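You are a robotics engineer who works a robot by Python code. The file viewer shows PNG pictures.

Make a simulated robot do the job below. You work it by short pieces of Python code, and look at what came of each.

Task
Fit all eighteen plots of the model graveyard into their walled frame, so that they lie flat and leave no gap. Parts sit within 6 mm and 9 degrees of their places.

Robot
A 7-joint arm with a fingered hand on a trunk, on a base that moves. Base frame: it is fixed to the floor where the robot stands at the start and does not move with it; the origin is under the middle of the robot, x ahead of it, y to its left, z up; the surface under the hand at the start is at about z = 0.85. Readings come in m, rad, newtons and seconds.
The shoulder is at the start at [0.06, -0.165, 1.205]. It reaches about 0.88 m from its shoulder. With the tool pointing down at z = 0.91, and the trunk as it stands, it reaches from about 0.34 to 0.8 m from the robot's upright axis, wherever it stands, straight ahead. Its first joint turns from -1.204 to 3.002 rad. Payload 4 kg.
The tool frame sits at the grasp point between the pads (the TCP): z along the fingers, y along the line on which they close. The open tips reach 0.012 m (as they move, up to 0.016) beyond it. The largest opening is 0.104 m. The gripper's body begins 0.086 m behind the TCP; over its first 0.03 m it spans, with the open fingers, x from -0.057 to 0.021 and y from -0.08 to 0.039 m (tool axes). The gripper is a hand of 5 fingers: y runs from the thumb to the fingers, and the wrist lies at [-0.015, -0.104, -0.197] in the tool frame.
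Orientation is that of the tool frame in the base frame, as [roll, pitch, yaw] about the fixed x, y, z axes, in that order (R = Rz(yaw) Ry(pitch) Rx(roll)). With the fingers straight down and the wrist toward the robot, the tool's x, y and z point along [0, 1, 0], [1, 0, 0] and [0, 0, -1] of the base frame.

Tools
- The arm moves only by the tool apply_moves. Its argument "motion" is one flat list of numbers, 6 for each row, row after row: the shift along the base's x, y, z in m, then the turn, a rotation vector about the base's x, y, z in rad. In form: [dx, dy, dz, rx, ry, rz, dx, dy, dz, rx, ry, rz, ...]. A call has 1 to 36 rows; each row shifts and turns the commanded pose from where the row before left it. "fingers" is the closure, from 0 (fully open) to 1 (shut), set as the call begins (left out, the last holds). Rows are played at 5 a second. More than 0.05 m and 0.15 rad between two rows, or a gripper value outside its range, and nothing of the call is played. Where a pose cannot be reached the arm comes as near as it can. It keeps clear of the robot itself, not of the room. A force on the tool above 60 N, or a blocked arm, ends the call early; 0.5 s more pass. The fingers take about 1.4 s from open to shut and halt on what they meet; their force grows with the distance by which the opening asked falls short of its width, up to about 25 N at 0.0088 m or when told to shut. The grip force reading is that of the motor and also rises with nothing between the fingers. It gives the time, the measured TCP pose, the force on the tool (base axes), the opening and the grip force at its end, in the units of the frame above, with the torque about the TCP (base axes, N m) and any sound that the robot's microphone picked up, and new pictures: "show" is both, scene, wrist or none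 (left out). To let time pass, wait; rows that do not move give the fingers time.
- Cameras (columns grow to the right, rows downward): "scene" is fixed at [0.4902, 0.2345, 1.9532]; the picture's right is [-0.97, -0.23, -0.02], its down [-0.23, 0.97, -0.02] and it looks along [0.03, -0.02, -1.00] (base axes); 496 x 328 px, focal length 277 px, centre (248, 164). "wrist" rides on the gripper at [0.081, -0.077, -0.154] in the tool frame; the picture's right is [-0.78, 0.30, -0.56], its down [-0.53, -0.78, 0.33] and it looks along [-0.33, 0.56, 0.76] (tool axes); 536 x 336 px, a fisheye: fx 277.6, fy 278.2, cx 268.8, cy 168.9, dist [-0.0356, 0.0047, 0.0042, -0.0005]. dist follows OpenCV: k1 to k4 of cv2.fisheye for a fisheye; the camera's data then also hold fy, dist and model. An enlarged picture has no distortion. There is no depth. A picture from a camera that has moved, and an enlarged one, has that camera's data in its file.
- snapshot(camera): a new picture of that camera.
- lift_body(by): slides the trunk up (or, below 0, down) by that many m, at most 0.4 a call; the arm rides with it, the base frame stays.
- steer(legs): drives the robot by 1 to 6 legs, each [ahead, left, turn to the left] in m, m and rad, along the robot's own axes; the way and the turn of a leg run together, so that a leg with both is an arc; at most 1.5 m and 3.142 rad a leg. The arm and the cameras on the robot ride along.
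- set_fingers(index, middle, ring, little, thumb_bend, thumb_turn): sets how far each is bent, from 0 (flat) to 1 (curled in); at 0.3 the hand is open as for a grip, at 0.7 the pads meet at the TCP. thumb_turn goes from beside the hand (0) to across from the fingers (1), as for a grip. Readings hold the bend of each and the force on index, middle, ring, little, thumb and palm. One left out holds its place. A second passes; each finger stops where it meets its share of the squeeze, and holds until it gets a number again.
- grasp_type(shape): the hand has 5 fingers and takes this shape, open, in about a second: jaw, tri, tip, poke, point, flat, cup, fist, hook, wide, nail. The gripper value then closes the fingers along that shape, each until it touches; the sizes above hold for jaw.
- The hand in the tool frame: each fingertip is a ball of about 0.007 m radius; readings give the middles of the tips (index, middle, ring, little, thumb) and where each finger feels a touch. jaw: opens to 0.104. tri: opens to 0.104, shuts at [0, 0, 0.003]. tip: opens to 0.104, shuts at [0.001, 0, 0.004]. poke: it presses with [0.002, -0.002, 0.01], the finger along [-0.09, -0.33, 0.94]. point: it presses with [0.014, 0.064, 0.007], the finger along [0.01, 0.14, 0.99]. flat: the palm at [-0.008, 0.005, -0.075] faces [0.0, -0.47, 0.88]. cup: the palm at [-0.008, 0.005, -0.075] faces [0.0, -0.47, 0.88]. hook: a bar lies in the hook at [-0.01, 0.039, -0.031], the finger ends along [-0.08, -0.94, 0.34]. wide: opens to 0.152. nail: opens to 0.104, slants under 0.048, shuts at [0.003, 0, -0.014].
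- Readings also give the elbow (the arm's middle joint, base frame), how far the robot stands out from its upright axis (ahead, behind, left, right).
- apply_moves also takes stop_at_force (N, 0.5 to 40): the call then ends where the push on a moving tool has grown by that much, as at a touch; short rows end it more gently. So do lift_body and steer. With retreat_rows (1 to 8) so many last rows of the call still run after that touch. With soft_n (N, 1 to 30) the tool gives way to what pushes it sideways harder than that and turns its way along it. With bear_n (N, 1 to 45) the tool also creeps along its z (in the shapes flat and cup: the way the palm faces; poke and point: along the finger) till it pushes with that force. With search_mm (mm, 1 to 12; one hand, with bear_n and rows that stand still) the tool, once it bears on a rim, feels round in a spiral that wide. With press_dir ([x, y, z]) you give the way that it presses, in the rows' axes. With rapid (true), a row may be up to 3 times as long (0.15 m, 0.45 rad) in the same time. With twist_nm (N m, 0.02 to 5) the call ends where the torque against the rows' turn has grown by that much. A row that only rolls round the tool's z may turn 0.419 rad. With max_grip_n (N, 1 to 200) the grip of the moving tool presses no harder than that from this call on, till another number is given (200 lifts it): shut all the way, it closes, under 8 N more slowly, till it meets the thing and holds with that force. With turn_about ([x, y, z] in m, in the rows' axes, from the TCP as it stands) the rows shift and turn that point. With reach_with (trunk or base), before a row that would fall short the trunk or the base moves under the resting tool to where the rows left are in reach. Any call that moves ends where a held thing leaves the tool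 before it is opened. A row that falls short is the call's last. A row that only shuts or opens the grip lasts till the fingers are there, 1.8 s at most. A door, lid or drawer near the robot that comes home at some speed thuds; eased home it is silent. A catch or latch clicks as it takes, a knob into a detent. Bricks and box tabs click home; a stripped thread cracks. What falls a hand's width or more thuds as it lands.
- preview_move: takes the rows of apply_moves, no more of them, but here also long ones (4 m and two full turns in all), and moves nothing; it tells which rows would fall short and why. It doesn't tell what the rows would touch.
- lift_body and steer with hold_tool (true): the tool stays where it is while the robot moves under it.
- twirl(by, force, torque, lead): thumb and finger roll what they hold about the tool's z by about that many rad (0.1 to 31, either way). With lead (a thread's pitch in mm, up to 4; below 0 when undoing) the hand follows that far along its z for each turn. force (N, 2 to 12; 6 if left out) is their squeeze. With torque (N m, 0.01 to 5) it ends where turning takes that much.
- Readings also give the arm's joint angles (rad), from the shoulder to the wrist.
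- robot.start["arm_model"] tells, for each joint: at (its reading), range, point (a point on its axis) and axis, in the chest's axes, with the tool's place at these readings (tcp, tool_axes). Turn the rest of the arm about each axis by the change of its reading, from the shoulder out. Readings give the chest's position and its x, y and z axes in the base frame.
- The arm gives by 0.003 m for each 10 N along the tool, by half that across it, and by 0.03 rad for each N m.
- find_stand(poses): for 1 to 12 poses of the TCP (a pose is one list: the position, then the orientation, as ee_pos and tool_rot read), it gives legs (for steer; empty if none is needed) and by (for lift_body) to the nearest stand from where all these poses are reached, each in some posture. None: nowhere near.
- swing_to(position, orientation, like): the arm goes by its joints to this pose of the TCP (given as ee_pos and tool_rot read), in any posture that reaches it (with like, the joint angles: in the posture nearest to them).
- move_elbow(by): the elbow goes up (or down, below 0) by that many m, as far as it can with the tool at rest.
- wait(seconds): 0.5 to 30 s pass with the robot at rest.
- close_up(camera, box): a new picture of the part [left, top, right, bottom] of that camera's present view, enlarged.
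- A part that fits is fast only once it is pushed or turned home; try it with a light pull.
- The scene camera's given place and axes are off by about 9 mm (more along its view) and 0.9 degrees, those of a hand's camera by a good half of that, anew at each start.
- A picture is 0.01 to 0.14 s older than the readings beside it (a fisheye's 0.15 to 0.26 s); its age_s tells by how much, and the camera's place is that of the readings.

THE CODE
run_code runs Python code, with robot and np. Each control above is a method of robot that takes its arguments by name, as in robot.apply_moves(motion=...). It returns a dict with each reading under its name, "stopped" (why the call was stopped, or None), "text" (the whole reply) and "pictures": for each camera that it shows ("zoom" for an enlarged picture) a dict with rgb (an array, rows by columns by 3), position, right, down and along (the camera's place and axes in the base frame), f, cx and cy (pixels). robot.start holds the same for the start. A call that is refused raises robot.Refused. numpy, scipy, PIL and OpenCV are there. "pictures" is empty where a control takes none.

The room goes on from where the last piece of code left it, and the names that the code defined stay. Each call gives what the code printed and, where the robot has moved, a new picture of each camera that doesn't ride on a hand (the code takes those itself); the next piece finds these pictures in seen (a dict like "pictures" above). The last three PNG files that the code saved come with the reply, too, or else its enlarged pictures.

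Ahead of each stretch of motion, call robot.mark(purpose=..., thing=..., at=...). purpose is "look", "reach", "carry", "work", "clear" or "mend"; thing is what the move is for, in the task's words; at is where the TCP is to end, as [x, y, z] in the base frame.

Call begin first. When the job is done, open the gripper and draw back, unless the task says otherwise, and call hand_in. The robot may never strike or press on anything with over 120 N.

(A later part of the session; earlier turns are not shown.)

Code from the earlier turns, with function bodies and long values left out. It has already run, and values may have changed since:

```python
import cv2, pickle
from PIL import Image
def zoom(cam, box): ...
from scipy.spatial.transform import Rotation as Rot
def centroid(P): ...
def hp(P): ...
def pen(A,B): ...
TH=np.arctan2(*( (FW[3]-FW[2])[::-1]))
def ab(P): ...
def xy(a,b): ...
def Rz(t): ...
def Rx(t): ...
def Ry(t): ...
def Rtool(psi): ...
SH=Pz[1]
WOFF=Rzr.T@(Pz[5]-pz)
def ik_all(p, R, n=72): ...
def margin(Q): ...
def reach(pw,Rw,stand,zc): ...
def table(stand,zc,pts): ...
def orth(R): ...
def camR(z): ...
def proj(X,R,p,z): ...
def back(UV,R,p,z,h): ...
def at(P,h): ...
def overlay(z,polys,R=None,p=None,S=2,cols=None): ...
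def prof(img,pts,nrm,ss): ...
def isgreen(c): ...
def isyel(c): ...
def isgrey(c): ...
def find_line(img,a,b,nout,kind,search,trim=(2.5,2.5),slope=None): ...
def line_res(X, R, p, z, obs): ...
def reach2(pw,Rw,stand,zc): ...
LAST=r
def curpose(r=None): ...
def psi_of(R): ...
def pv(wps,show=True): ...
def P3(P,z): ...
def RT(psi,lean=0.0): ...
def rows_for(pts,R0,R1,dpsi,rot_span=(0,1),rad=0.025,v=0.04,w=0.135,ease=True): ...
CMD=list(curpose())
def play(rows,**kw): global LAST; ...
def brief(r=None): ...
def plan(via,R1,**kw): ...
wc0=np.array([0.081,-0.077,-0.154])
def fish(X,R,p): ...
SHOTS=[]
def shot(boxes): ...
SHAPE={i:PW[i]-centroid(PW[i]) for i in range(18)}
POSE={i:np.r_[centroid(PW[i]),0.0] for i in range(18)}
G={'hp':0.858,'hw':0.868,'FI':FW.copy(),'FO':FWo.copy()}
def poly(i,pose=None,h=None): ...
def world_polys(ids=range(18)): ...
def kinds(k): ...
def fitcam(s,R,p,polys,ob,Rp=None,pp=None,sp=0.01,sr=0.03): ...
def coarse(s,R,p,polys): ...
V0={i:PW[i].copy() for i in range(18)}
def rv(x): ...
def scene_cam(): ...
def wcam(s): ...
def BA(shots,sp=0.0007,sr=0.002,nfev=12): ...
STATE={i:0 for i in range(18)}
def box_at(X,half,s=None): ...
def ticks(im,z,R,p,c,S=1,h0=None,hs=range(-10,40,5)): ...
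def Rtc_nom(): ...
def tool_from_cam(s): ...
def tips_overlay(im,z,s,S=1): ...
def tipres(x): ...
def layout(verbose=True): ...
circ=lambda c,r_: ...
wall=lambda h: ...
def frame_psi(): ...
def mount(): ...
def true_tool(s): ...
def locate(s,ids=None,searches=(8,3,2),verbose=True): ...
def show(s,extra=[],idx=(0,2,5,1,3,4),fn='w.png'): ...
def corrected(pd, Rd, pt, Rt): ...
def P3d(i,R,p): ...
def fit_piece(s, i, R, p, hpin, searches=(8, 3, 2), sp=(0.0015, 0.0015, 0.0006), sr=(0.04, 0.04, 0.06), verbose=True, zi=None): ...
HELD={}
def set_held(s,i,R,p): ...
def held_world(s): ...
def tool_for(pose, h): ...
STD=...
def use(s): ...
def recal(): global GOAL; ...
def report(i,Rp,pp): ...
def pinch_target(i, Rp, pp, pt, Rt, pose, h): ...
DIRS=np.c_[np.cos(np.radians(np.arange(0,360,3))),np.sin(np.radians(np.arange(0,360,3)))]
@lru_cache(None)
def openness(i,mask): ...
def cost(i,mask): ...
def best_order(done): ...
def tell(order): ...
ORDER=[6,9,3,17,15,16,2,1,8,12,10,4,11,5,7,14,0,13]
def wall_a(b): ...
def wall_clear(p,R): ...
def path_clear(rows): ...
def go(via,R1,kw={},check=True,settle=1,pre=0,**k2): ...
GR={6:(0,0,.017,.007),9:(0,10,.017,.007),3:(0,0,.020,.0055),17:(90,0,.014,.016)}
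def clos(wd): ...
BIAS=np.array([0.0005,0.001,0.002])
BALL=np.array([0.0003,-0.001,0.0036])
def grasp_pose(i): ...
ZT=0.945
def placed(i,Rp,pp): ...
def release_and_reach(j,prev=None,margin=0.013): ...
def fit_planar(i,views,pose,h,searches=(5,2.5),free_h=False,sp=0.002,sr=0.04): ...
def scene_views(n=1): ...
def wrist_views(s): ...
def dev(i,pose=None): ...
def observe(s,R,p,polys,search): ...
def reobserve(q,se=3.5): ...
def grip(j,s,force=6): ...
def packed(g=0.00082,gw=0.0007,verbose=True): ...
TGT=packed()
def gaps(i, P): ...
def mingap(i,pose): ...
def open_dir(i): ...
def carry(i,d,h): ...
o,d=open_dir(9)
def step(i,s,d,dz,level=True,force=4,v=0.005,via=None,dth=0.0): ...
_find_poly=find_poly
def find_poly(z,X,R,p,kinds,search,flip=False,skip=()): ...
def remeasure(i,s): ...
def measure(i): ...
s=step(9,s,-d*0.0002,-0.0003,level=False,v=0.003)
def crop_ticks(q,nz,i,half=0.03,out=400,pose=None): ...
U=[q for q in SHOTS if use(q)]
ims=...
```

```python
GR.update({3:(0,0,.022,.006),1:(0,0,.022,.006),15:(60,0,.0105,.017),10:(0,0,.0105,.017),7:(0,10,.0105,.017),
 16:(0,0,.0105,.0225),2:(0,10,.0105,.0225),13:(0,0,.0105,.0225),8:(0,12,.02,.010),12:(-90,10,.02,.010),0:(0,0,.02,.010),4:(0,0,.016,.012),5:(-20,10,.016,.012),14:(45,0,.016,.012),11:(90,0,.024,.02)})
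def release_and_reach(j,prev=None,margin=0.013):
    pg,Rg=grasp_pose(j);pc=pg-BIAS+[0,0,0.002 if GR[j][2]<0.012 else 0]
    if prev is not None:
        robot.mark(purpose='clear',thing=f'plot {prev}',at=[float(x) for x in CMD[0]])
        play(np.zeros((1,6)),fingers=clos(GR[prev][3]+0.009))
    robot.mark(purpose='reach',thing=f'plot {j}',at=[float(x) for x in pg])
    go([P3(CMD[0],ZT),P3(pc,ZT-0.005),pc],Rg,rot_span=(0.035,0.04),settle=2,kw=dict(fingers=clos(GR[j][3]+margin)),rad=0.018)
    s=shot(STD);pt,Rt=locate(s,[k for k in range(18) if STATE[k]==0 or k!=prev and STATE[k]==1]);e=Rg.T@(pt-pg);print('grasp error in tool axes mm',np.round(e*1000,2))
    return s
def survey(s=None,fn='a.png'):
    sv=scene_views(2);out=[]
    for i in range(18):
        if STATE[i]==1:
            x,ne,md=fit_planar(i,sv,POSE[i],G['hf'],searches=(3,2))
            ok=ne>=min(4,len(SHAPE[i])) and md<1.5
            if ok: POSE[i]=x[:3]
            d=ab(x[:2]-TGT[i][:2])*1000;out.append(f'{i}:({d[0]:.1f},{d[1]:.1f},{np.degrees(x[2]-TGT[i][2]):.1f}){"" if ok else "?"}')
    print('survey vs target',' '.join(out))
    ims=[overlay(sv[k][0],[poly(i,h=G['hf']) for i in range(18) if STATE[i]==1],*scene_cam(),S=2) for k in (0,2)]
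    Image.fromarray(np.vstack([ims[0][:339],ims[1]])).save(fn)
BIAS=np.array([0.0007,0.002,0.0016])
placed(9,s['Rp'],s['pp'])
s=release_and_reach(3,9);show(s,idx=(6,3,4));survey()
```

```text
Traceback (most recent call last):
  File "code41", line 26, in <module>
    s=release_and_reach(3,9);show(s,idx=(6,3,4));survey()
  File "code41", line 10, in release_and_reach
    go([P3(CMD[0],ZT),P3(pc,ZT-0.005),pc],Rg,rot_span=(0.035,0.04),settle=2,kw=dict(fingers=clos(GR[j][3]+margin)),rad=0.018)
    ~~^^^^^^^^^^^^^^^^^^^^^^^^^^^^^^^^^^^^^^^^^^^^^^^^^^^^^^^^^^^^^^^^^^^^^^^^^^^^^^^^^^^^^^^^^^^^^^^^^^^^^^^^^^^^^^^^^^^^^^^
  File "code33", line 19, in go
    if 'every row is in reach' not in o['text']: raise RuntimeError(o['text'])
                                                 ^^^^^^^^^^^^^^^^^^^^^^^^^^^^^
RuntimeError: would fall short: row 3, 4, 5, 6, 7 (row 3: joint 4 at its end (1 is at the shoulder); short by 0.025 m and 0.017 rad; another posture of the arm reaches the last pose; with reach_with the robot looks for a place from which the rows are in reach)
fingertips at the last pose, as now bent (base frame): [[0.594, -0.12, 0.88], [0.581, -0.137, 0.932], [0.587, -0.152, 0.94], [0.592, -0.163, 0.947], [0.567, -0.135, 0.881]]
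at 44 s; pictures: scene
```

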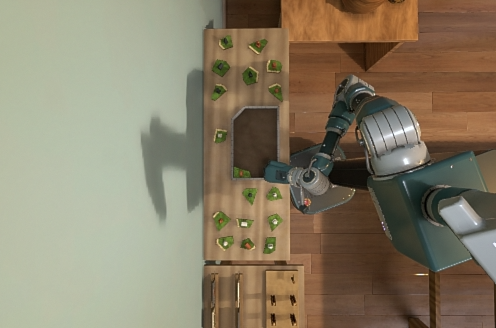

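```python
def shoulder(r=None):
    r=LAST if r is None else r;return np.array(r['chest position'])+np.array(r['chest axes']).T@SH
print(shoulder(),ab(shoulder()),DS.max(),DS[-1])
def place_pose(i):
    pp_,lean,hb,wd=GR[i];Rg=RT(frame_psi()+pp_,lean);return P3(TGT[i],G['hf']+hb)-Rg@BALL,Rg
def wd_(p,R,dz=0): return np.linalg.norm(p+R@WOFF-shoulder()-[0,0,dz])
for i in ORDER[2:]:
    pg,Rg=grasp_pose(i);pl_,Rl=place_pose(i)
    print(i,GR[i][:2],'pick psi',round(psi_of(Rg)),'wall',round(wall_clear(pg,Rg)*1000),round(wall_clear(pl_,Rl)*1000),[np.round([wd_(pg,Rg,dz),wd_(P3(pg,ZT),Rg,dz),wd_(P3(pl_,ZT),Rl,dz)],3) for dz in (0,0.04)])
```

```text
[0.2116 0.0845 1.3312] [0.2253 0.0341] 0.6612120370275144 0.24282388473685645
3 (0, 0) pick psi 16 wall 140 163 [array([0.469, 0.439, 0.27 ]), array([0.491, 0.458, 0.3  ])]
17 (90, 0) pick psi 3 wall 212 80 [array([0.459, 0.425, 0.41 ]), array([0.483, 0.444, 0.43 ])]
15 (60, 0) pick psi 68 wall 26 197 [array([0.536, 0.505, 0.282]), array([0.557, 0.521, 0.31 ])]
16 (0, 0) pick psi -47 wall 134 147 [array([0.565, 0.536, 0.274]), array([0.585, 0.551, 0.303])]
2 (0, 10) pick psi 56 wall 16 98 [array([0.594, 0.566, 0.312]), array([0.613, 0.581, 0.338])]
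1 (0, 0) pick psi 54 wall 158 202 [array([0.606, 0.584, 0.237]), array([0.624, 0.598, 0.27 ])]
8 (0, 12) pick psi 85 wall 17 149 [array([0.495, 0.466, 0.273]), array([0.517, 0.484, 0.302])]
12 (-90, 10) pick psi 44 wall 19 15 [array([0.478, 0.448, 0.421]), array([0.5  , 0.466, 0.441])]
10 (0, 0) pick psi -18 wall 135 219 [array([0.389, 0.344, 0.233]), array([0.417, 0.368, 0.266])]
4 (0, 0) pick psi 1 wall 230 160 [array([0.443, 0.409, 0.273]), array([0.468, 0.429, 0.302])]
11 (90, 0) pick psi -52 wall 238 187 [array([0.381, 0.345, 0.367]), array([0.408, 0.369, 0.389])]
5 (-20, 10) pick psi 46 wall 9 107 [array([0.522, 0.493, 0.315]), array([0.543, 0.51 , 0.34 ])]
7 (0, 10) pick psi 95 wall 241 112 [array([0.467, 0.431, 0.319]), array([0.491, 0.45 , 0.344])]
14 (45, 0) pick psi -1 wall 230 212 [array([0.389, 0.349, 0.33 ]), array([0.417, 0.372, 0.354])]
0 (0, 0) pick psi 29 wall 39 164 [array([0.636, 0.614, 0.286]), array([0.653, 0.627, 0.314])]
13 (0, 0) pick psi -7 wall 111 166 [array([0.452, 0.415, 0.303]), array([0.476, 0.434, 0.329])]
at 44 s; pictures: none, as the robot has not moved
```

```python
robot.mark(purpose='clear',thing='plot 9',at=[float(x) for x in CMD[0]+[0,0,0.04]])
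LAST=robot.lift_body(by=0.04);CMD[0]=CMD[0]+[0,0,0.04];brief()
s=release_and_reach(3);show(s,idx=(6,3,4));survey()
```

```text
t=44.7 stop=None p=[0.4146 0.2201 0.9309] psi=-1.9 err_mm=[ 1.3  0.2 -0. ] err_deg=[-0.36 -0.18 -0.03] F=[-0.7, 0.4, 0.3] w=0.0135 ff=[0.1, 0.0, 0.0, 0.0, 0.1, 0.0] q=[-0.339, 0.482, -0.611, 2.335, -0.555, -1.614, 1.0]
[15 rows, wall 141] t=47.9 stop=None p=[ 0.5788 -0.1266  0.8831] psi=16.2 err_mm=[-1.2  2.2  0.5] err_deg=[-0.08 -0.09  0.  ] F=[0.3, -0.1, -0.1] w=0.0151 ff=[0.0, 0.0, 0.0, 0.1, 0.0, 0.1] q=[-0.852, 0.714, 0.653, 1.614, 1.377, -0.681, -0.628]
loc n 106 med 0.65 cam-nom [-0.1   0.81  0.85] [-0.08 -0.04  0.01] | tcp-cmd [0.21 1.92 1.32] [-0.04 -0.04 -0.09]
grasp error in tool axes mm [ 0.17 -0.47  0.28]
survey vs target 6:(-0.8,-0.2,-0.4) 9:(-0.9,-0.9,-0.4)
at 48 s; pictures: scene, w.png, a.png
```

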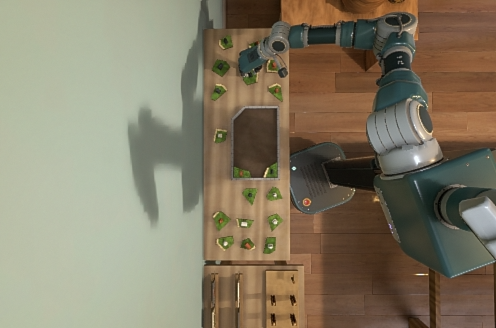

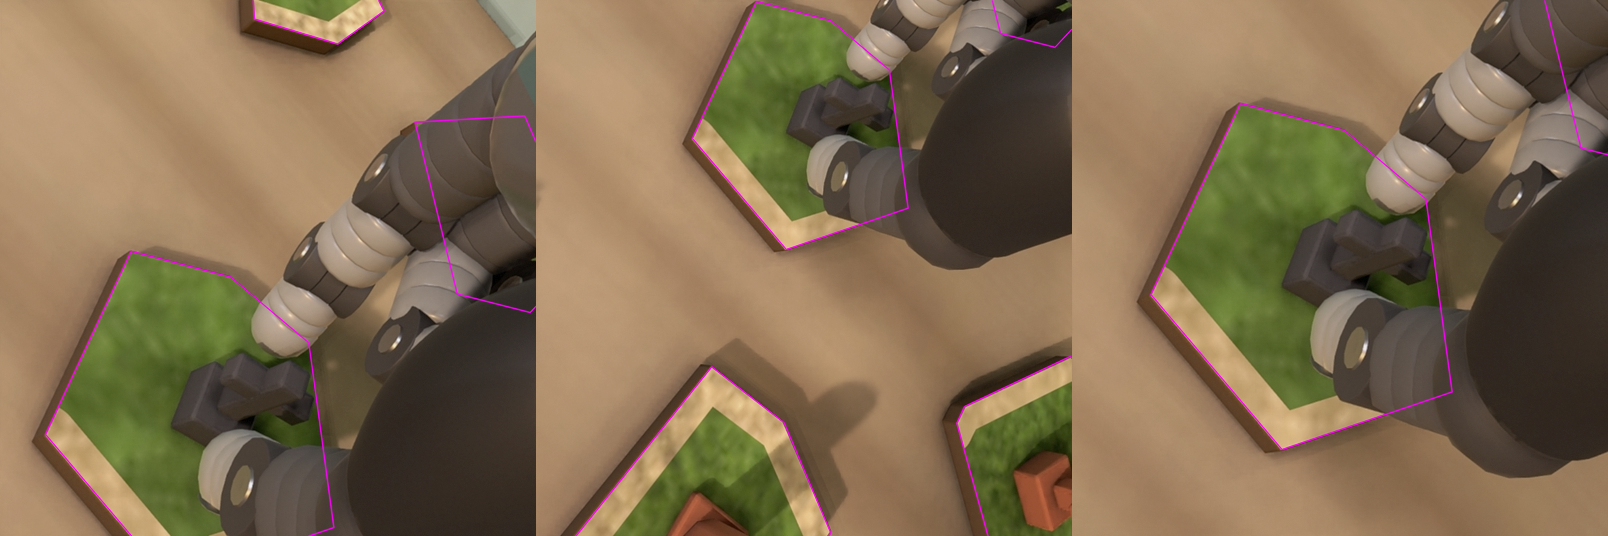

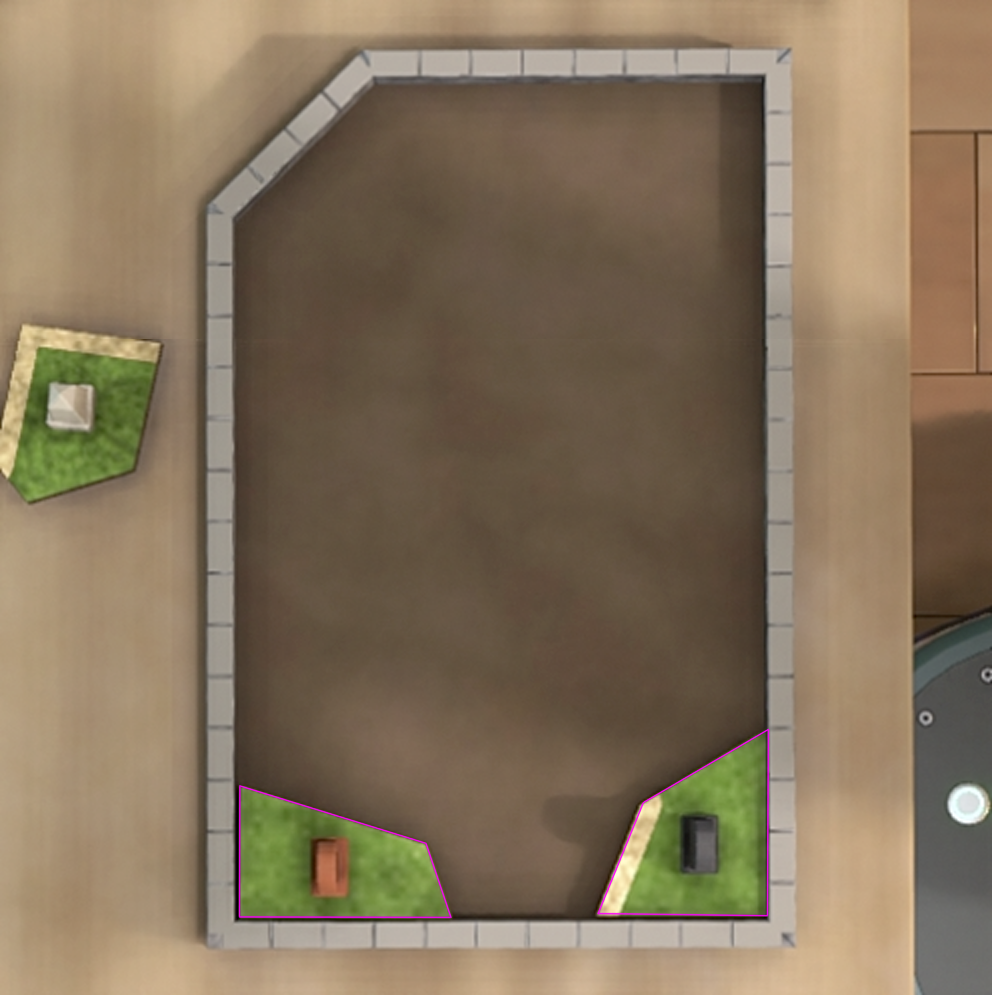

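```python
s['use']=True
s=grip(3,s)
def predict_air(tilt=2.0,dx=0.001):
    piv=HELD['p']+HELD['R']@np.array([0,0,HELD['hpin']]);Q=Rx(np.radians(tilt))
    HELD['p']=piv+Q@(HELD['p']-piv)+[dx,0,0];HELD['R']=Q@HELD['R']
predict_air()
o,d=open_dir(3);print(o,ab(d))
s=carry(3,d*0.015,G['hf']+0.0045)
```

```text
t=49.2 stop=None p=[ 0.5788 -0.1266  0.8832] psi=16.2 err_mm=[-1.2  2.2  0.6] err_deg=[-0.13 -0.11  0.  ] F=[0.4, -0.7, 0.3] w=0.0 ff=[6.5, 0.0, 0.0, 0.0, 6.5, 0.0] q=[-0.852, 0.714, 0.653, 1.616, 1.377, -0.681, -0.628]
[0.0021, 0.0061, 0.004] [-0.0002, -0.0101, 0.0033] [[0.0007, 0.0018, 0.0034], None, None, None, [-0.0003, -0.0043, 0.0034]]
loc n 76 med 0.42 cam-nom [-0.12  0.85  1.16] [-0.07 -0.01  0.02] | tcp-cmd [0.06 1.92 1.62] [-0.07 -0.03 -0.07]
grasp error mm [ 0.25 -0.6  -0.02]
piece 3 edges [2, 3, 4] of 6 n 24 med 0.41 max 3.4 drot [0.28 0.74 6.04] dp [-0.61 -0.52  0.11] sd [0.68 0.3  0.2 ] [0.37 0.3  0.39]
0.3416363003574655 [-0.0203 -0.9998]
planned gap 5.44
[15 rows, wall 141] t=52.3 stop=None p=[0.4746 0.212  0.901 ] psi=-6.1 err_mm=[0.6 0.3 2.3] err_deg=[0.01 0.09 0.26] F=[0.9, -0.1, -1.0] w=0.0 ff=[5.8, 0.0, 0.0, 0.0, 5.8, 0.1] q=[-0.463, 0.239, -0.148, 2.222, -0.326, -1.211, 0.766]
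loc n 128 med 0.69 cam-nom [-1.03  0.86  1.04] [-0.2  -0.11 -0.07] | tcp-cmd [1.84 1.54 3.25] [-0.08 -0.13  0.31]
piece 3 edges [0, 1, 2, 3, 4] of 6 n 38 med 0.25 max 1.7 drot [-0.57 -0.26 -6.24] dp [ 0.58  0.   -0.61] sd [0.18 0.1  0.1 ] [0.05 0.07 0.14]
plot 3 vs target: a,b mm [  1.33 -16.13] z 5.53 lowest 5.06 rot deg [-0.67 -0.38 -5.92] gaps {6: 2.29}
at 52 s; pictures: scene, w.png
```

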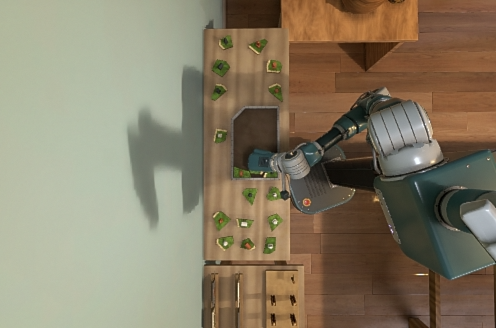

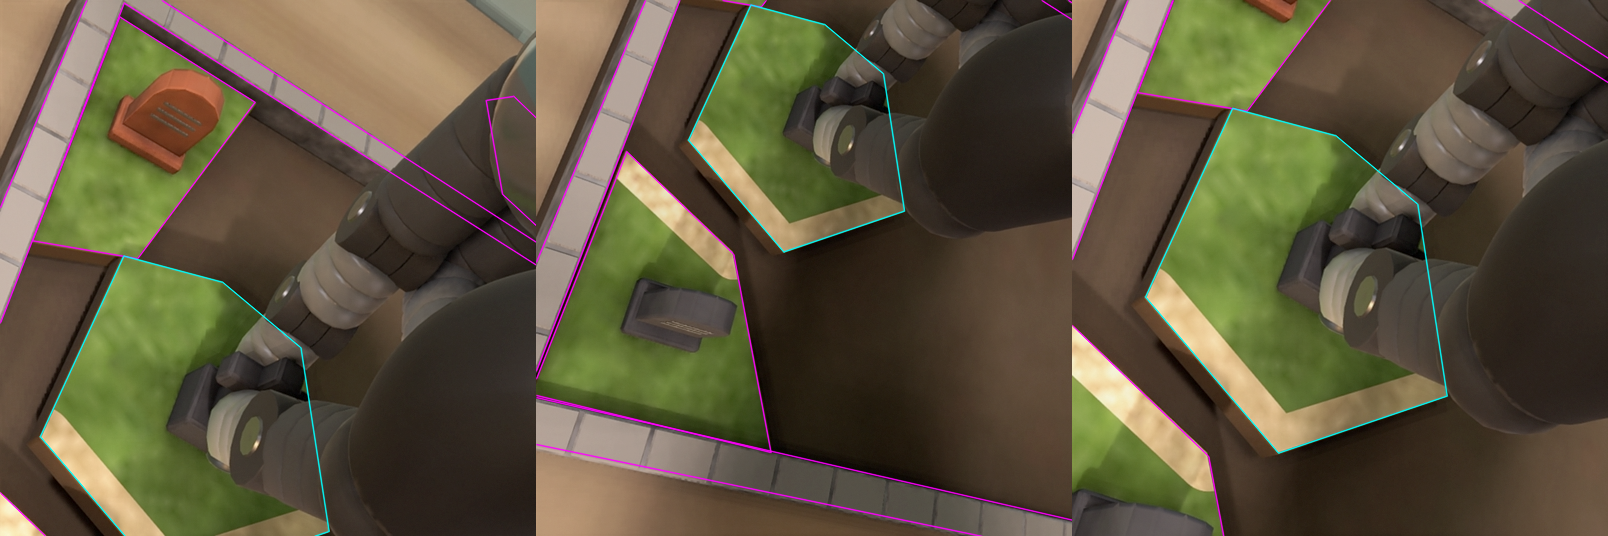

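```python
s=step(3,s,d*0.004,0.002,via=np.r_[d*0.005,0])
```

```text
[6 rows, wall 166] t=53.7 stop=None p=[0.4705 0.2232 0.8958] psi=-0.5 err_mm=[0.4 0.3 0.6] err_deg=[-0.11 -0.32  0.01] F=[0.0, 0.1, -0.4] w=0.0 ff=[6.2, 0.0, 0.0, 0.0, 6.2, 0.0] q=[-0.461, 0.276, -0.171, 2.211, -0.274, -1.164, 0.723]
mean F [0.12, 0.14, -0.3]
loc n 142 med 0.85 cam-nom [ 0.48  1.26 -0.4 ] [-0.12 -0.11  0.04] | tcp-cmd [1.28 1.68 2.24] [-0.18 -0.36 -0.07]
piece 3 edges [0, 1, 2, 3, 4] of 6 n 32 med 0.15 max 0.8 drot [-0.18  0.44  0.76] dp [0.13 0.05 0.19] sd [0.18 0.12 0.1 ] [0.07 0.07 0.17]
plot 3 vs target: a,b mm [-0.55 -3.82] z 1.19 lowest 0.95 rot deg [-0.29  0.22  0.38] gaps {'w2': 4.29, 6: 2.1, 9: 2.25}
at 54 s; pictures: scene, w.png
```

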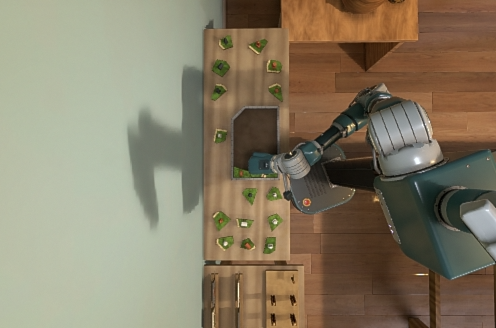

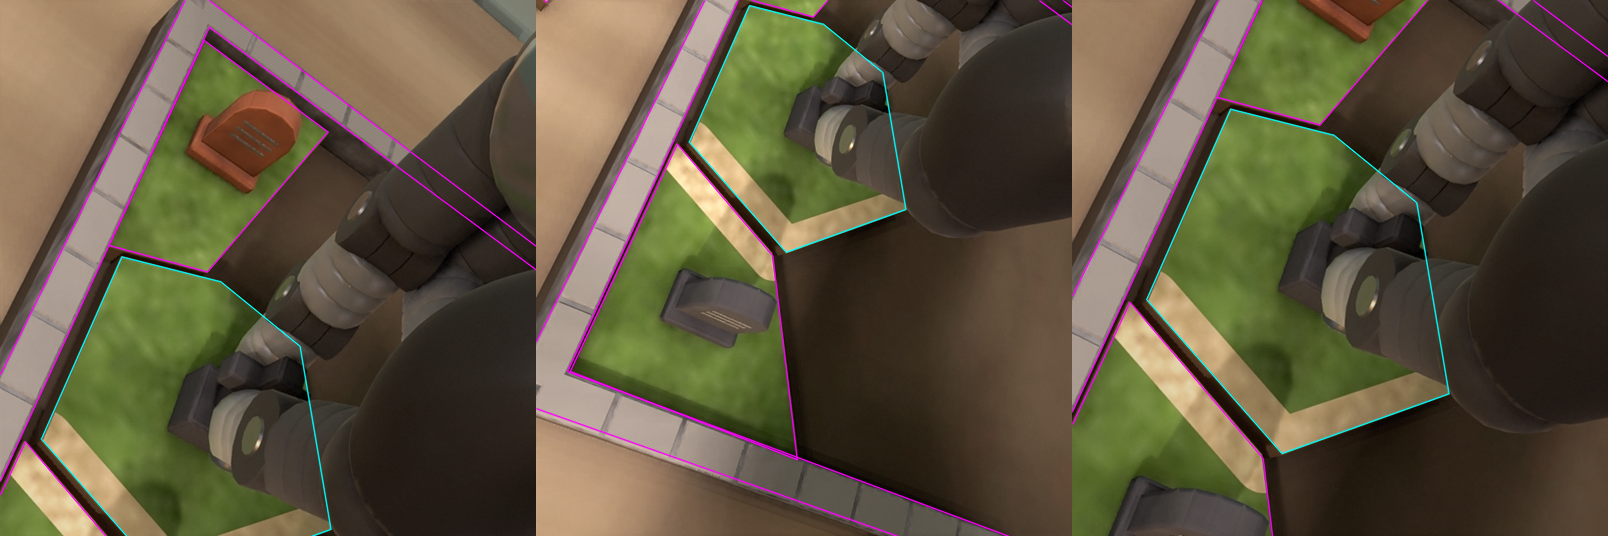

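```python
s=step(3,s,-d*0.0006,-0.0004,level=False,v=0.003)
```

```text
[5 rows, wall 167] t=54.9 stop=None p=[0.4708 0.2278 0.8957] psi=-0.5 err_mm=[1.2 0.6 2.1] err_deg=[-0.11 -0.32  0.38] F=[-0.2, -0.8, 0.8] w=0.0 ff=[6.0, 0.1, 0.0, 0.0, 6.4, 0.1] q=[-0.45, 0.265, -0.182, 2.203, -0.286, -1.168, 0.723]
mean F [-0.29, -0.77, 0.52]
loc n 146 med 0.99 cam-nom [ 0.31  0.55 -0.44] [0.05 0.09 0.04] | tcp-cmd [1.3  1.8  2.82] [-0.09 -0.22  0.24]
piece 3 edges [0, 3, 4] of 6 n 20 med 0.27 max 0.6 drot [-0.13 -0.07 -0.15] dp [ 0.93 -0.87 -0.4 ] sd [0.72 1.02 0.29] [0.6  0.46 0.48]
plot 3 vs target: a,b mm [ 0.61 -0.43] z -0.22 lowest -0.51 rot deg [-0.33  0.3   0.17] gaps {'w2': 0.94, 6: -0.07, 9: 2.12}
at 55 s; pictures: scene, w.png
```

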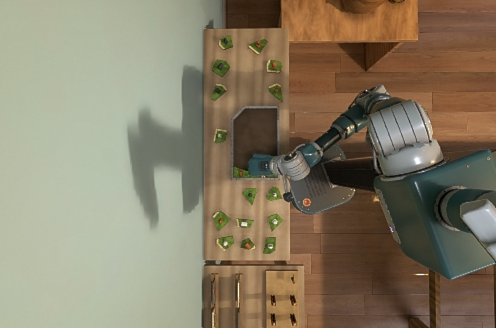

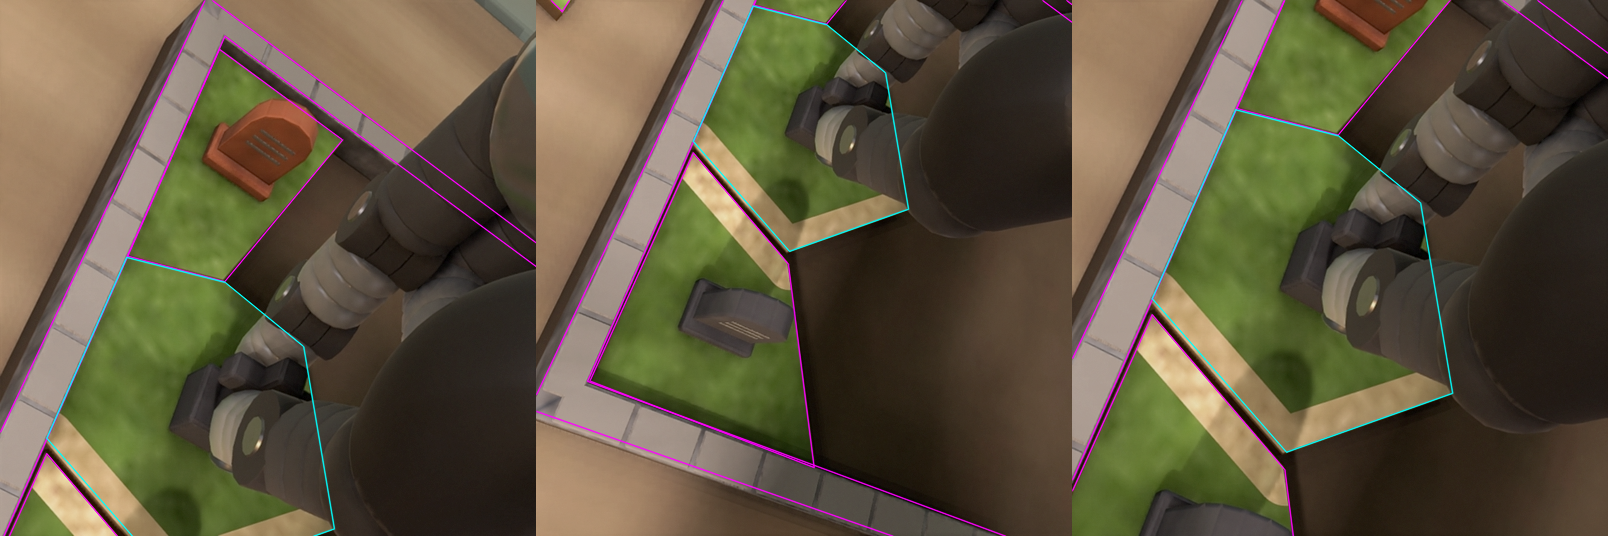

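```python
placed(3,s['Rp'],s['pp'])
def pvR(wps):
    p,R=CMD[0].copy(),CMD[1].copy();rows=[]
    for P,Rn in wps:
        dps=psi_of(Rn)-psi_of(R);n=int(abs(dps)//60)+1;R0=R;p0=p
        rest=Rot.from_matrix(R0.T@Rz(-np.radians(dps))@Rn).as_rotvec()
        for k in range(1,n+1):
            Rk=Rz(np.radians(dps)*k/n)@R0@rv(rest*k/n);pk=p0+(P-p0)*k/n
            rows+=list(pk-p)+list(Rot.from_matrix(Rk@R.T).as_rotvec());p,R=pk,Rk
    o=robot.preview_move(motion=[float(x) for x in rows]);return f"{len(rows)//6} rows: "+o['text'].split('\n')[0]
def pv_job(i):
    pg,Rg=grasp_pose(i);pl_,Rl=place_pose(i)
    return pvR([(P3(CMD[0],ZT),CMD[1]),(P3(pg,ZT),Rg),(pg,Rg),(P3(pg,ZT),Rg),(P3(pl_,ZT),Rl),(pl_,Rl)])
for lean in (0,-10,10):
    GR[17]=(0,lean,.017,.007);print(lean,pv_job(17))
for i in ORDER[4:]: print(i,pv_job(i))
```

```text
0 8 rows: would fall short: row 3, 4, 5, 6 (row 3: joint 6, 7 at its end (1 is at the shoulder); short by 0.097 m and 0.489 rad; another posture of the arm reaches the last pose; with reach_with the robot looks for a place from which the rows are in reach)
-10 8 rows: would fall short: row 3, 4, 5, 6 (row 3: the arm would meet the robot's body; short by 0.109 m and 0.559 rad; another posture of the arm reaches the last pose; with reach_with the robot looks for a place from which the rows are in reach)
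10 8 rows: would fall short: row 3, 4, 5, 6 (row 3: joint 6, 7 at its end (1 is at the shoulder); short by 0.049 m and 0.244 rad; another posture of the arm reaches the last pose; with reach_with the robot looks for a place from which the rows are in reach)
15 7 rows: every row is in reach
16 6 rows: every row is in reach
2 6 rows: every row is in reach
1 6 rows: every row is in reach
8 8 rows: every row is in reach
12 8 rows: every row is in reach
10 6 rows: every row is in reach
4 6 rows: every row is in reach
11 8 rows: every row is in reach
5 7 rows: every row is in reach
7 8 rows: every row is in reach
14 6 rows: every row is in reach
0 6 rows: every row is in reach
13 6 rows: every row is in reach
at 55 s; pictures: scene
```

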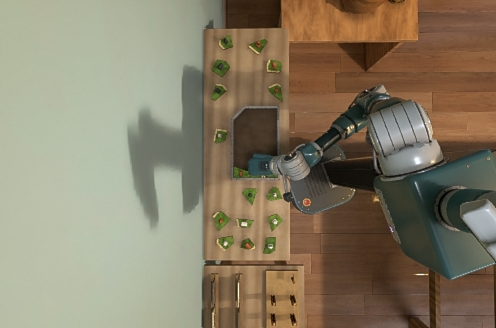

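```python
for pp_,lean in ((0,15),(0,20),(0,25),(0,30),(8,15),(8,20)):
    GR[17]=(pp_,lean,.017,.007);print(pp_,lean,pv_job(17))
```

```text
0 15 8 rows: would fall short: row 5 (row 5: joint 6, 7 at its end (1 is at the shoulder); short by 0.008 m and 0.0 rad; another posture of the arm reaches the last pose; with reach_with the robot looks for a place from which the rows are in reach)
0 20 8 rows: every row is in reach
0 25 8 rows: every row is in reach
0 30 8 rows: every row is in reach
8 15 8 rows: every row is in reach
8 20 8 rows: every row is in reach
at 55 s; pictures: scene
```

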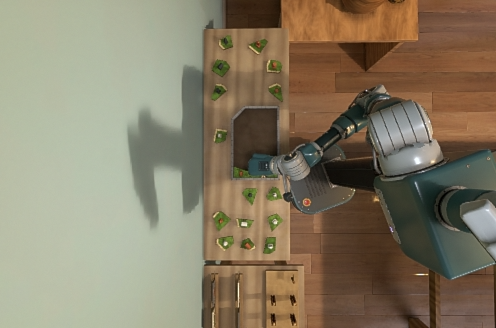

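```python
GR[17]=(0,21,.017,.007)
z=zoom('scene',[195,245,320,328]);pg,Rg=grasp_pose(17);Rs,ps=scene_cam()
Wc=pg+Rg@WOFF;Cc=pg+Rg@wc0;print(ab(Wc),Wc[2],ab(Cc),Cc[2])
im=overlay(z,[circ(P3(Wc,0.87),0.058),circ(P3(Cc,0.87),0.025)],Rs,ps,S=2)
Image.fromarray(im).save('a.png')
q=U[4];Image.fromarray(np.hstack([overlay(q['zs'][2],[],S=1.5),overlay(U[1]['zs'][5],[],S=1.5)])).save('w.png')
```

```text
[0.5135 0.518 ] 1.0686393055822003 [0.5892 0.4951] 0.9938505178559921
at 55 s; pictures: a.png, w.png
```

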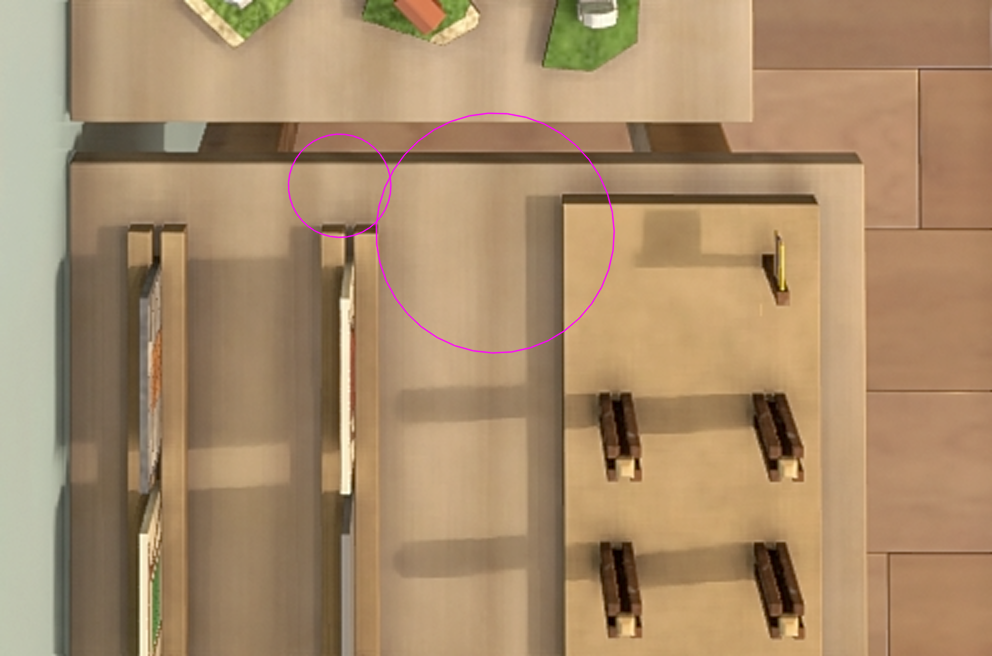

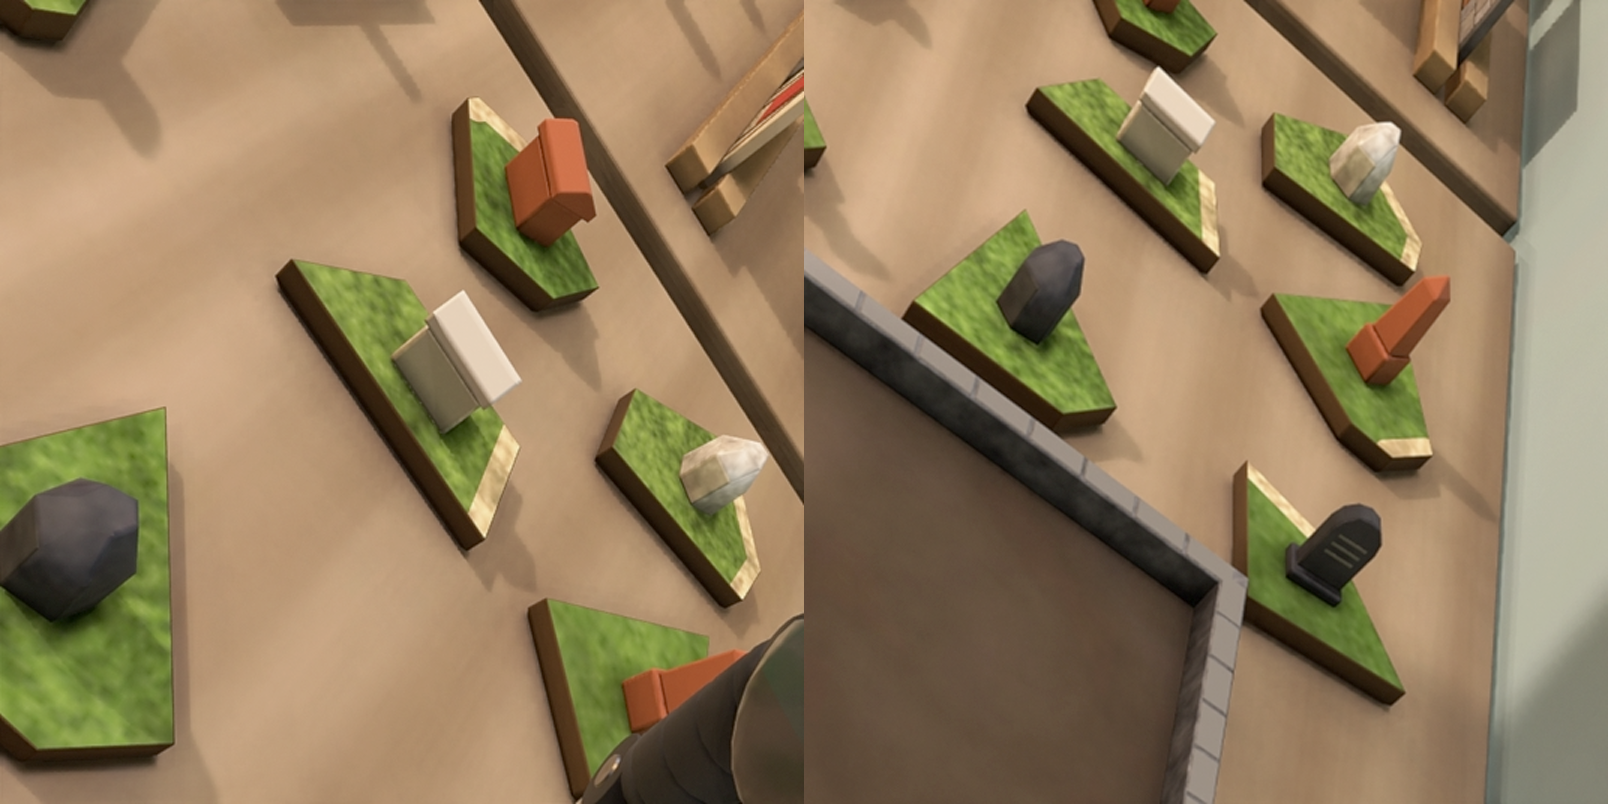

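```python
s=release_and_reach(17,3);show(s,idx=(6,3,4));survey()
```

```text
[17 rows, wall 112] t=63.1 stop=None p=[0.3579 0.5047 0.8794] psi=-86.4 err_mm=[1.  1.6 1.9] err_deg=[-0.19  0.15  0.12] F=[1.0, -0.8, 0.1] w=0.0216 ff=[0.0, 0.0, 0.0, 0.0, 0.0, 0.0] q=[1.011, -0.26, -1.688, 0.698, 1.333, -1.904, 2.8]
loc n 136 med 0.82 cam-nom [-0.04  1.3  -0.85] [-0.05  0.08 -0.08] | tcp-cmd [3.15 3.95 2.94] [-0.16  0.07  0.04]
grasp error in tool axes mm [ 2.24 -1.17 -2.3 ]
survey vs target 3:(0.5,0.7,0.4) 6:(-0.4,0.8,-1.4) 9:(-0.9,-0.9,-0.3)
at 63 s; pictures: scene, w.png, a.png
```

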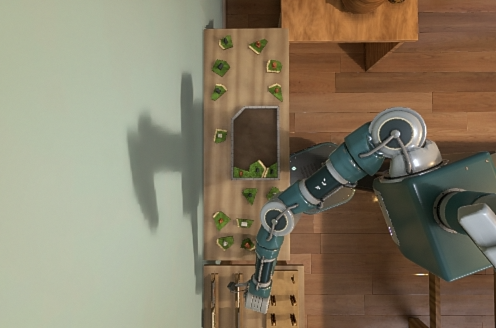

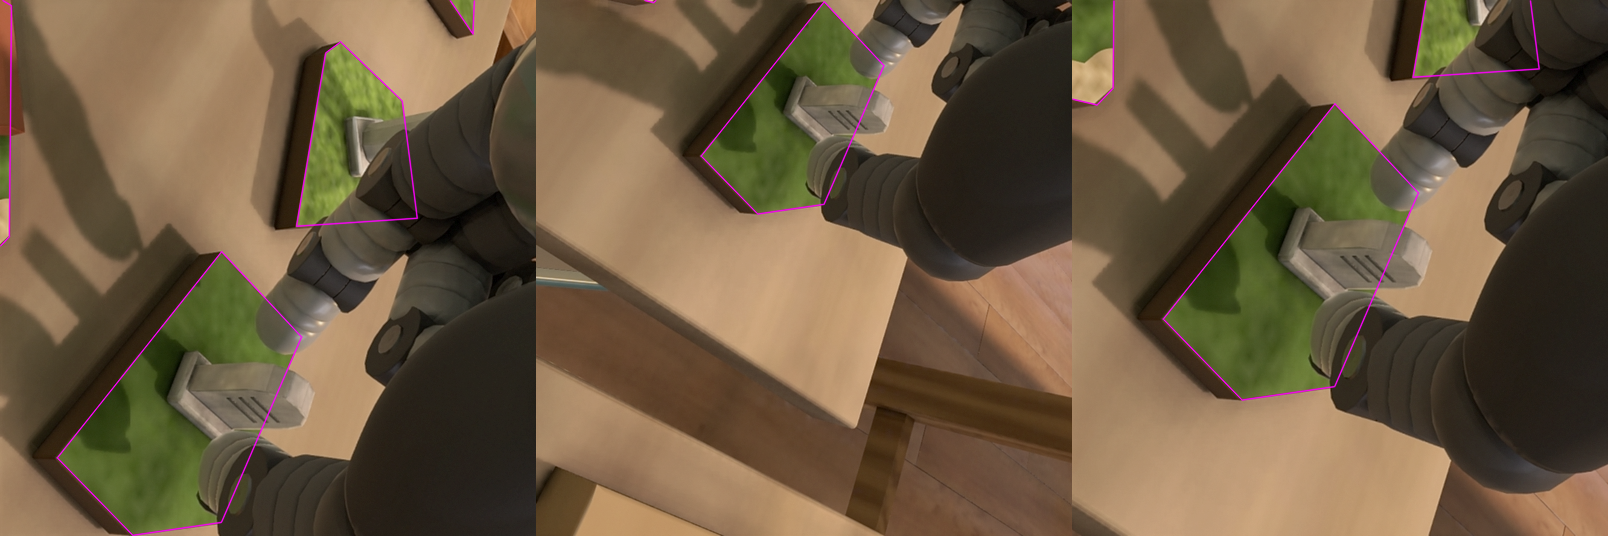

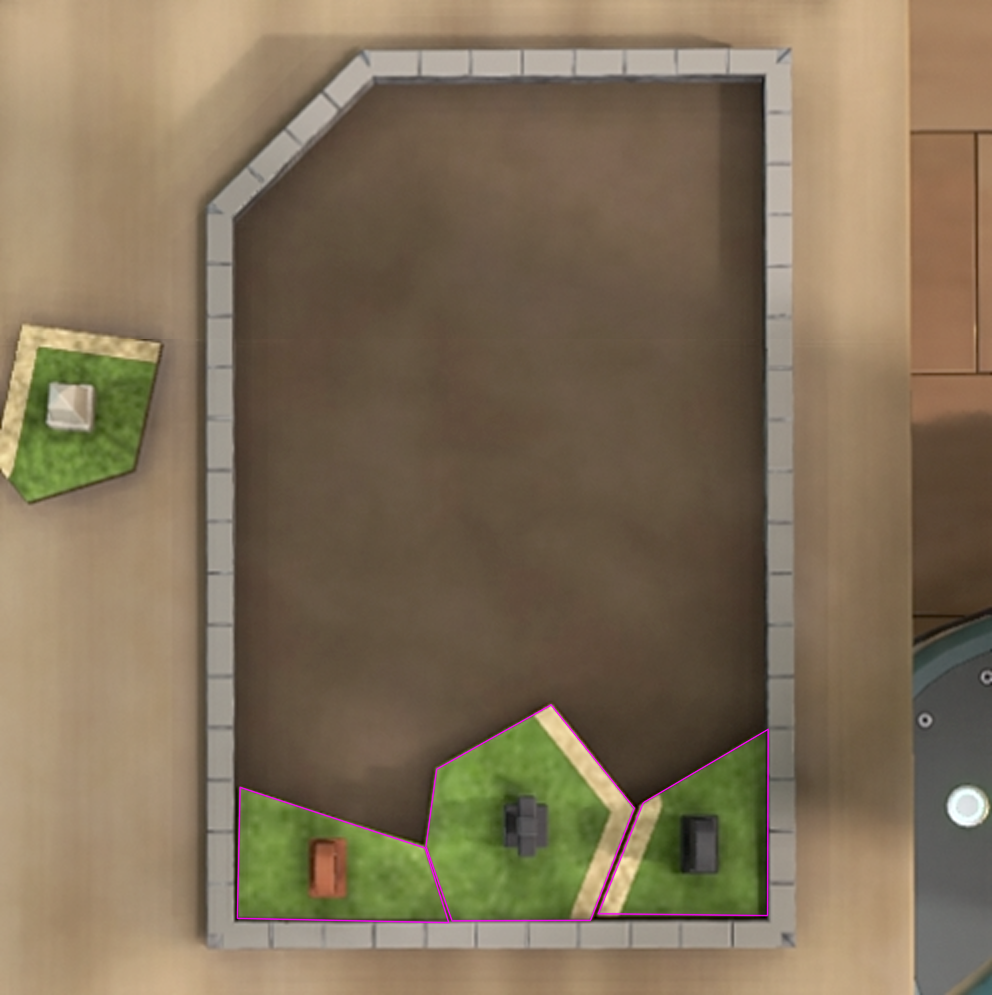

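```python
s['use']=True;recal();TGT=packed(verbose=False);locate(s,[k for k in range(18) if STATE[k]==0])
def mingap(i,pose,cap=12):
    P=poly(i,pose)[:,:2];n,c=hp(G['FI']);g=[(c-(P@n.T).max(0)).min()*1000]
    g+=[-pen(P,poly(j)[:,:2])*1000 for j in range(18) if j!=i and STATE[j]==1]
    return min(min(g),cap)
def find_offset(i,need=5.0):
    for r_ in np.arange(0.006,0.06,0.002):
        c=[(mingap(i,TGT[i]+np.r_[r_*u,0]),k) for k,u in enumerate(DIRS[::2])];g,k=max(c)
        if g>=need: return r_*DIRS[::2][k],g
    return None,g
def best_at(i,r_,near=None):
    c=[(mingap(i,TGT[i]+np.r_[r_*u,0]),k) for k,u in enumerate(DIRS)];g,k=max(c);return r_*DIRS[k],g
def grip(j,s,force=6):
    pt,Rt=true_tool(s);pg,Rg=grasp_pose(j);e=Rg.T@(pt-pg)
    if max(abs(e[0])/0.0009,abs(e[1])/0.002,abs(e[2])/0.0015)>1:
        pc,Rc=corrected(pg,Rt,pt,Rt);rows=[np.r_[pc-CMD[0],0,0,0]]+[np.zeros(6)]
        play(rows)
    r=play(np.zeros((1,6)),fingers=1.0,max_grip_n=force);brief();print(r['fingertips'][0],r['fingertips'][4],r.get('touch'))
    s=shot(STD);pt,Rt=locate(s,[k for k in range(18) if STATE[k]==0 and k!=j]);print('grasp error mm',np.round(Rg.T@(pt-pg)*1000,2))
    hp_=(pt+Rt@BALL)[2]-G['hp']
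    Rp,pp=fit_piece(s,j,Rz(POSE[j][2]),P3(POSE[j],G['hp']),hp_,searches=(12,8,3,2),sr=(0.015,0.015,0.08),sp=(0.002,0.002,0.0004))
    set_held(s,j,Rp,pp);HELD['hpin']=hp_;STATE[j]=-1
    show(s,[P3d(j,Rp,pp)],idx=(6,3,4),fn='g.png');return s
s=grip(17,s)
D,g=find_offset(17);print(ab(D),g)
for r_ in (0.004,0.008,0.012,0.016,0.02): u,g=best_at(17,r_);print(r_,ab(u)*1000,g)
```

```text
it 4 med 0.3576022452895977 rms 0.6229861864967089
x  [  0.349   14.2067  -3.0806   5.984   -1.4686  -9.6304  -3.3918  10.7259   5.3207   0.0635   2.2173  -9.4329 859.0444 873.9206]
sd [1.0206 1.2389 1.5346 1.4107 1.2271 1.7383 1.2113 0.8934 1.3365 0.3919 0.4311 0.8262 0.8821 0.8853]
[[ 0.93  0.68 -1.05 -0.06 -0.14  0.48]
 [ 0.32  0.08  0.1   1.21 -0.12  0.5 ]
 [-0.29  0.83 -0.19 -0.64  0.25  0.54]
 [-0.47  0.78  1.22  0.47  0.01 -0.56]
 [ 1.43  0.74 -0.14 -0.91 -1.18 -1.4 ]
 [-0.86 -0.16  0.39  0.03  0.61  0.97]
 [-0.57  0.57 -1.07 -0.17  0.45 -0.7 ]]
gaps mm [0.9988 1.1774] rms 0.0808528726564617 max 0.2516679698423721
loc n 126 med 0.41 cam-nom [-0.15  0.45 -0.7 ] [-0.03  0.04 -0.06] | tcp-cmd [3.18 3.1  2.98] [-0.14  0.03  0.05]
t=65.3 stop=None p=[0.3569 0.5042 0.879 ] psi=-86.5 err_mm=[2.3 2.7 2.5] err_deg=[-0.12  0.11  0.1 ] F=[0.7, 0.5, -0.5] w=0.0 ff=[6.6, 0.0, 0.0, 0.1, 6.8, 0.0] q=[1.005, -0.257, -1.688, 0.709, 1.332, -1.904, 2.806]
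[0.0023, 0.0033, 0.0044] [0.0002, -0.013, 0.0032] [[0.0025, -0.0023, 0.0037], None, None, None, [-0.0003, -0.0073, 0.003]]
loc n 102 med 0.49 cam-nom [ 1.09 -1.38 -0.28] [-0.01  0.03 -0.02] | tcp-cmd [3.09 2.66 2.58] [-0.14  0.09  0.07]
grasp error mm [-0.05  0.4   0.45]
piece 17 edges [0, 2, 3, 4] of 5 n 30 med 0.31 max 0.9 drot [0.05 0.   2.48] dp [-0.85  3.54  0.08] sd [0.1  0.21 0.07] [0.11 0.11 0.16]
[-0.0073 -0.0312] 5.997828294878244
0.004 [-0.2905 -3.9894] 1.1568594490627415
0.008 [-0.5811 -7.9789] 1.4399595153334888
0.012 [ -0.8716 -11.9683] 1.723059581604458
0.016 [ -1.1621 -15.9577] 2.0061596478754273
0.02 [ -1.4527 -19.9472] 2.2892597141461746
at 65 s; pictures: scene, g.png
```

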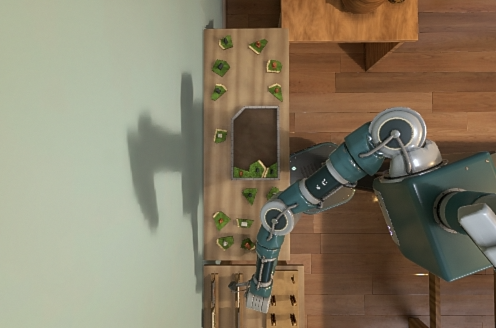

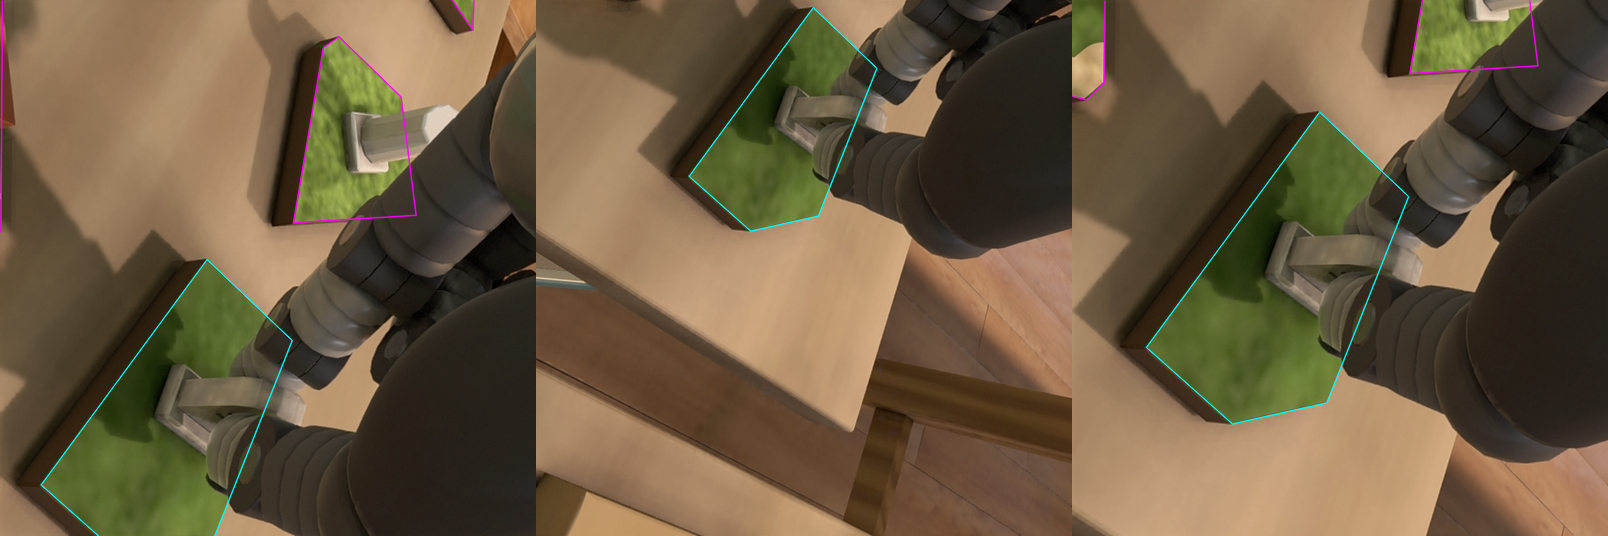

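```python
predict_air(1.5,0.0008)
s=carry(17,D*1.05,G['hf']+0.0045)
```

```text
planned gap 7.1844721401155
[17 rows, wall 106] t=69.5 stop=None p=[0.5403 0.1867 0.8947] psi=-1.9 err_mm=[0.4 1.4 0.7] err_deg=[-0.1  -0.15 -0.03] F=[-0.5, -0.2, 0.7] w=0.0 ff=[6.4, 0.0, 0.1, 0.1, 6.3, 0.1] q=[1.159, 0.89, -2.126, 2.046, 0.278, -1.55, 1.901]
loc n 110 med 0.78 cam-nom [ 1.01  0.44 -1.32] [-0.32 -0.14 -0.08] | tcp-cmd [1.73 2.09 2.43] [-0.4  -0.25 -0.02]
piece 17 edges [0, 2, 3, 4] of 5 n 28 med 0.28 max 0.9 drot [-0.34  1.08  1.8 ] dp [ 1.21 -1.02 -0.74] sd [0.19 0.08 0.06] [0.09 0.1  0.13]
plot 17 vs target: a,b mm [ -5.95 -34.32] z 4.58 lowest 3.95 rot deg [-0.73  0.83  1.79] gaps {'w3': 5.99}
at 70 s; pictures: scene, w.png
```

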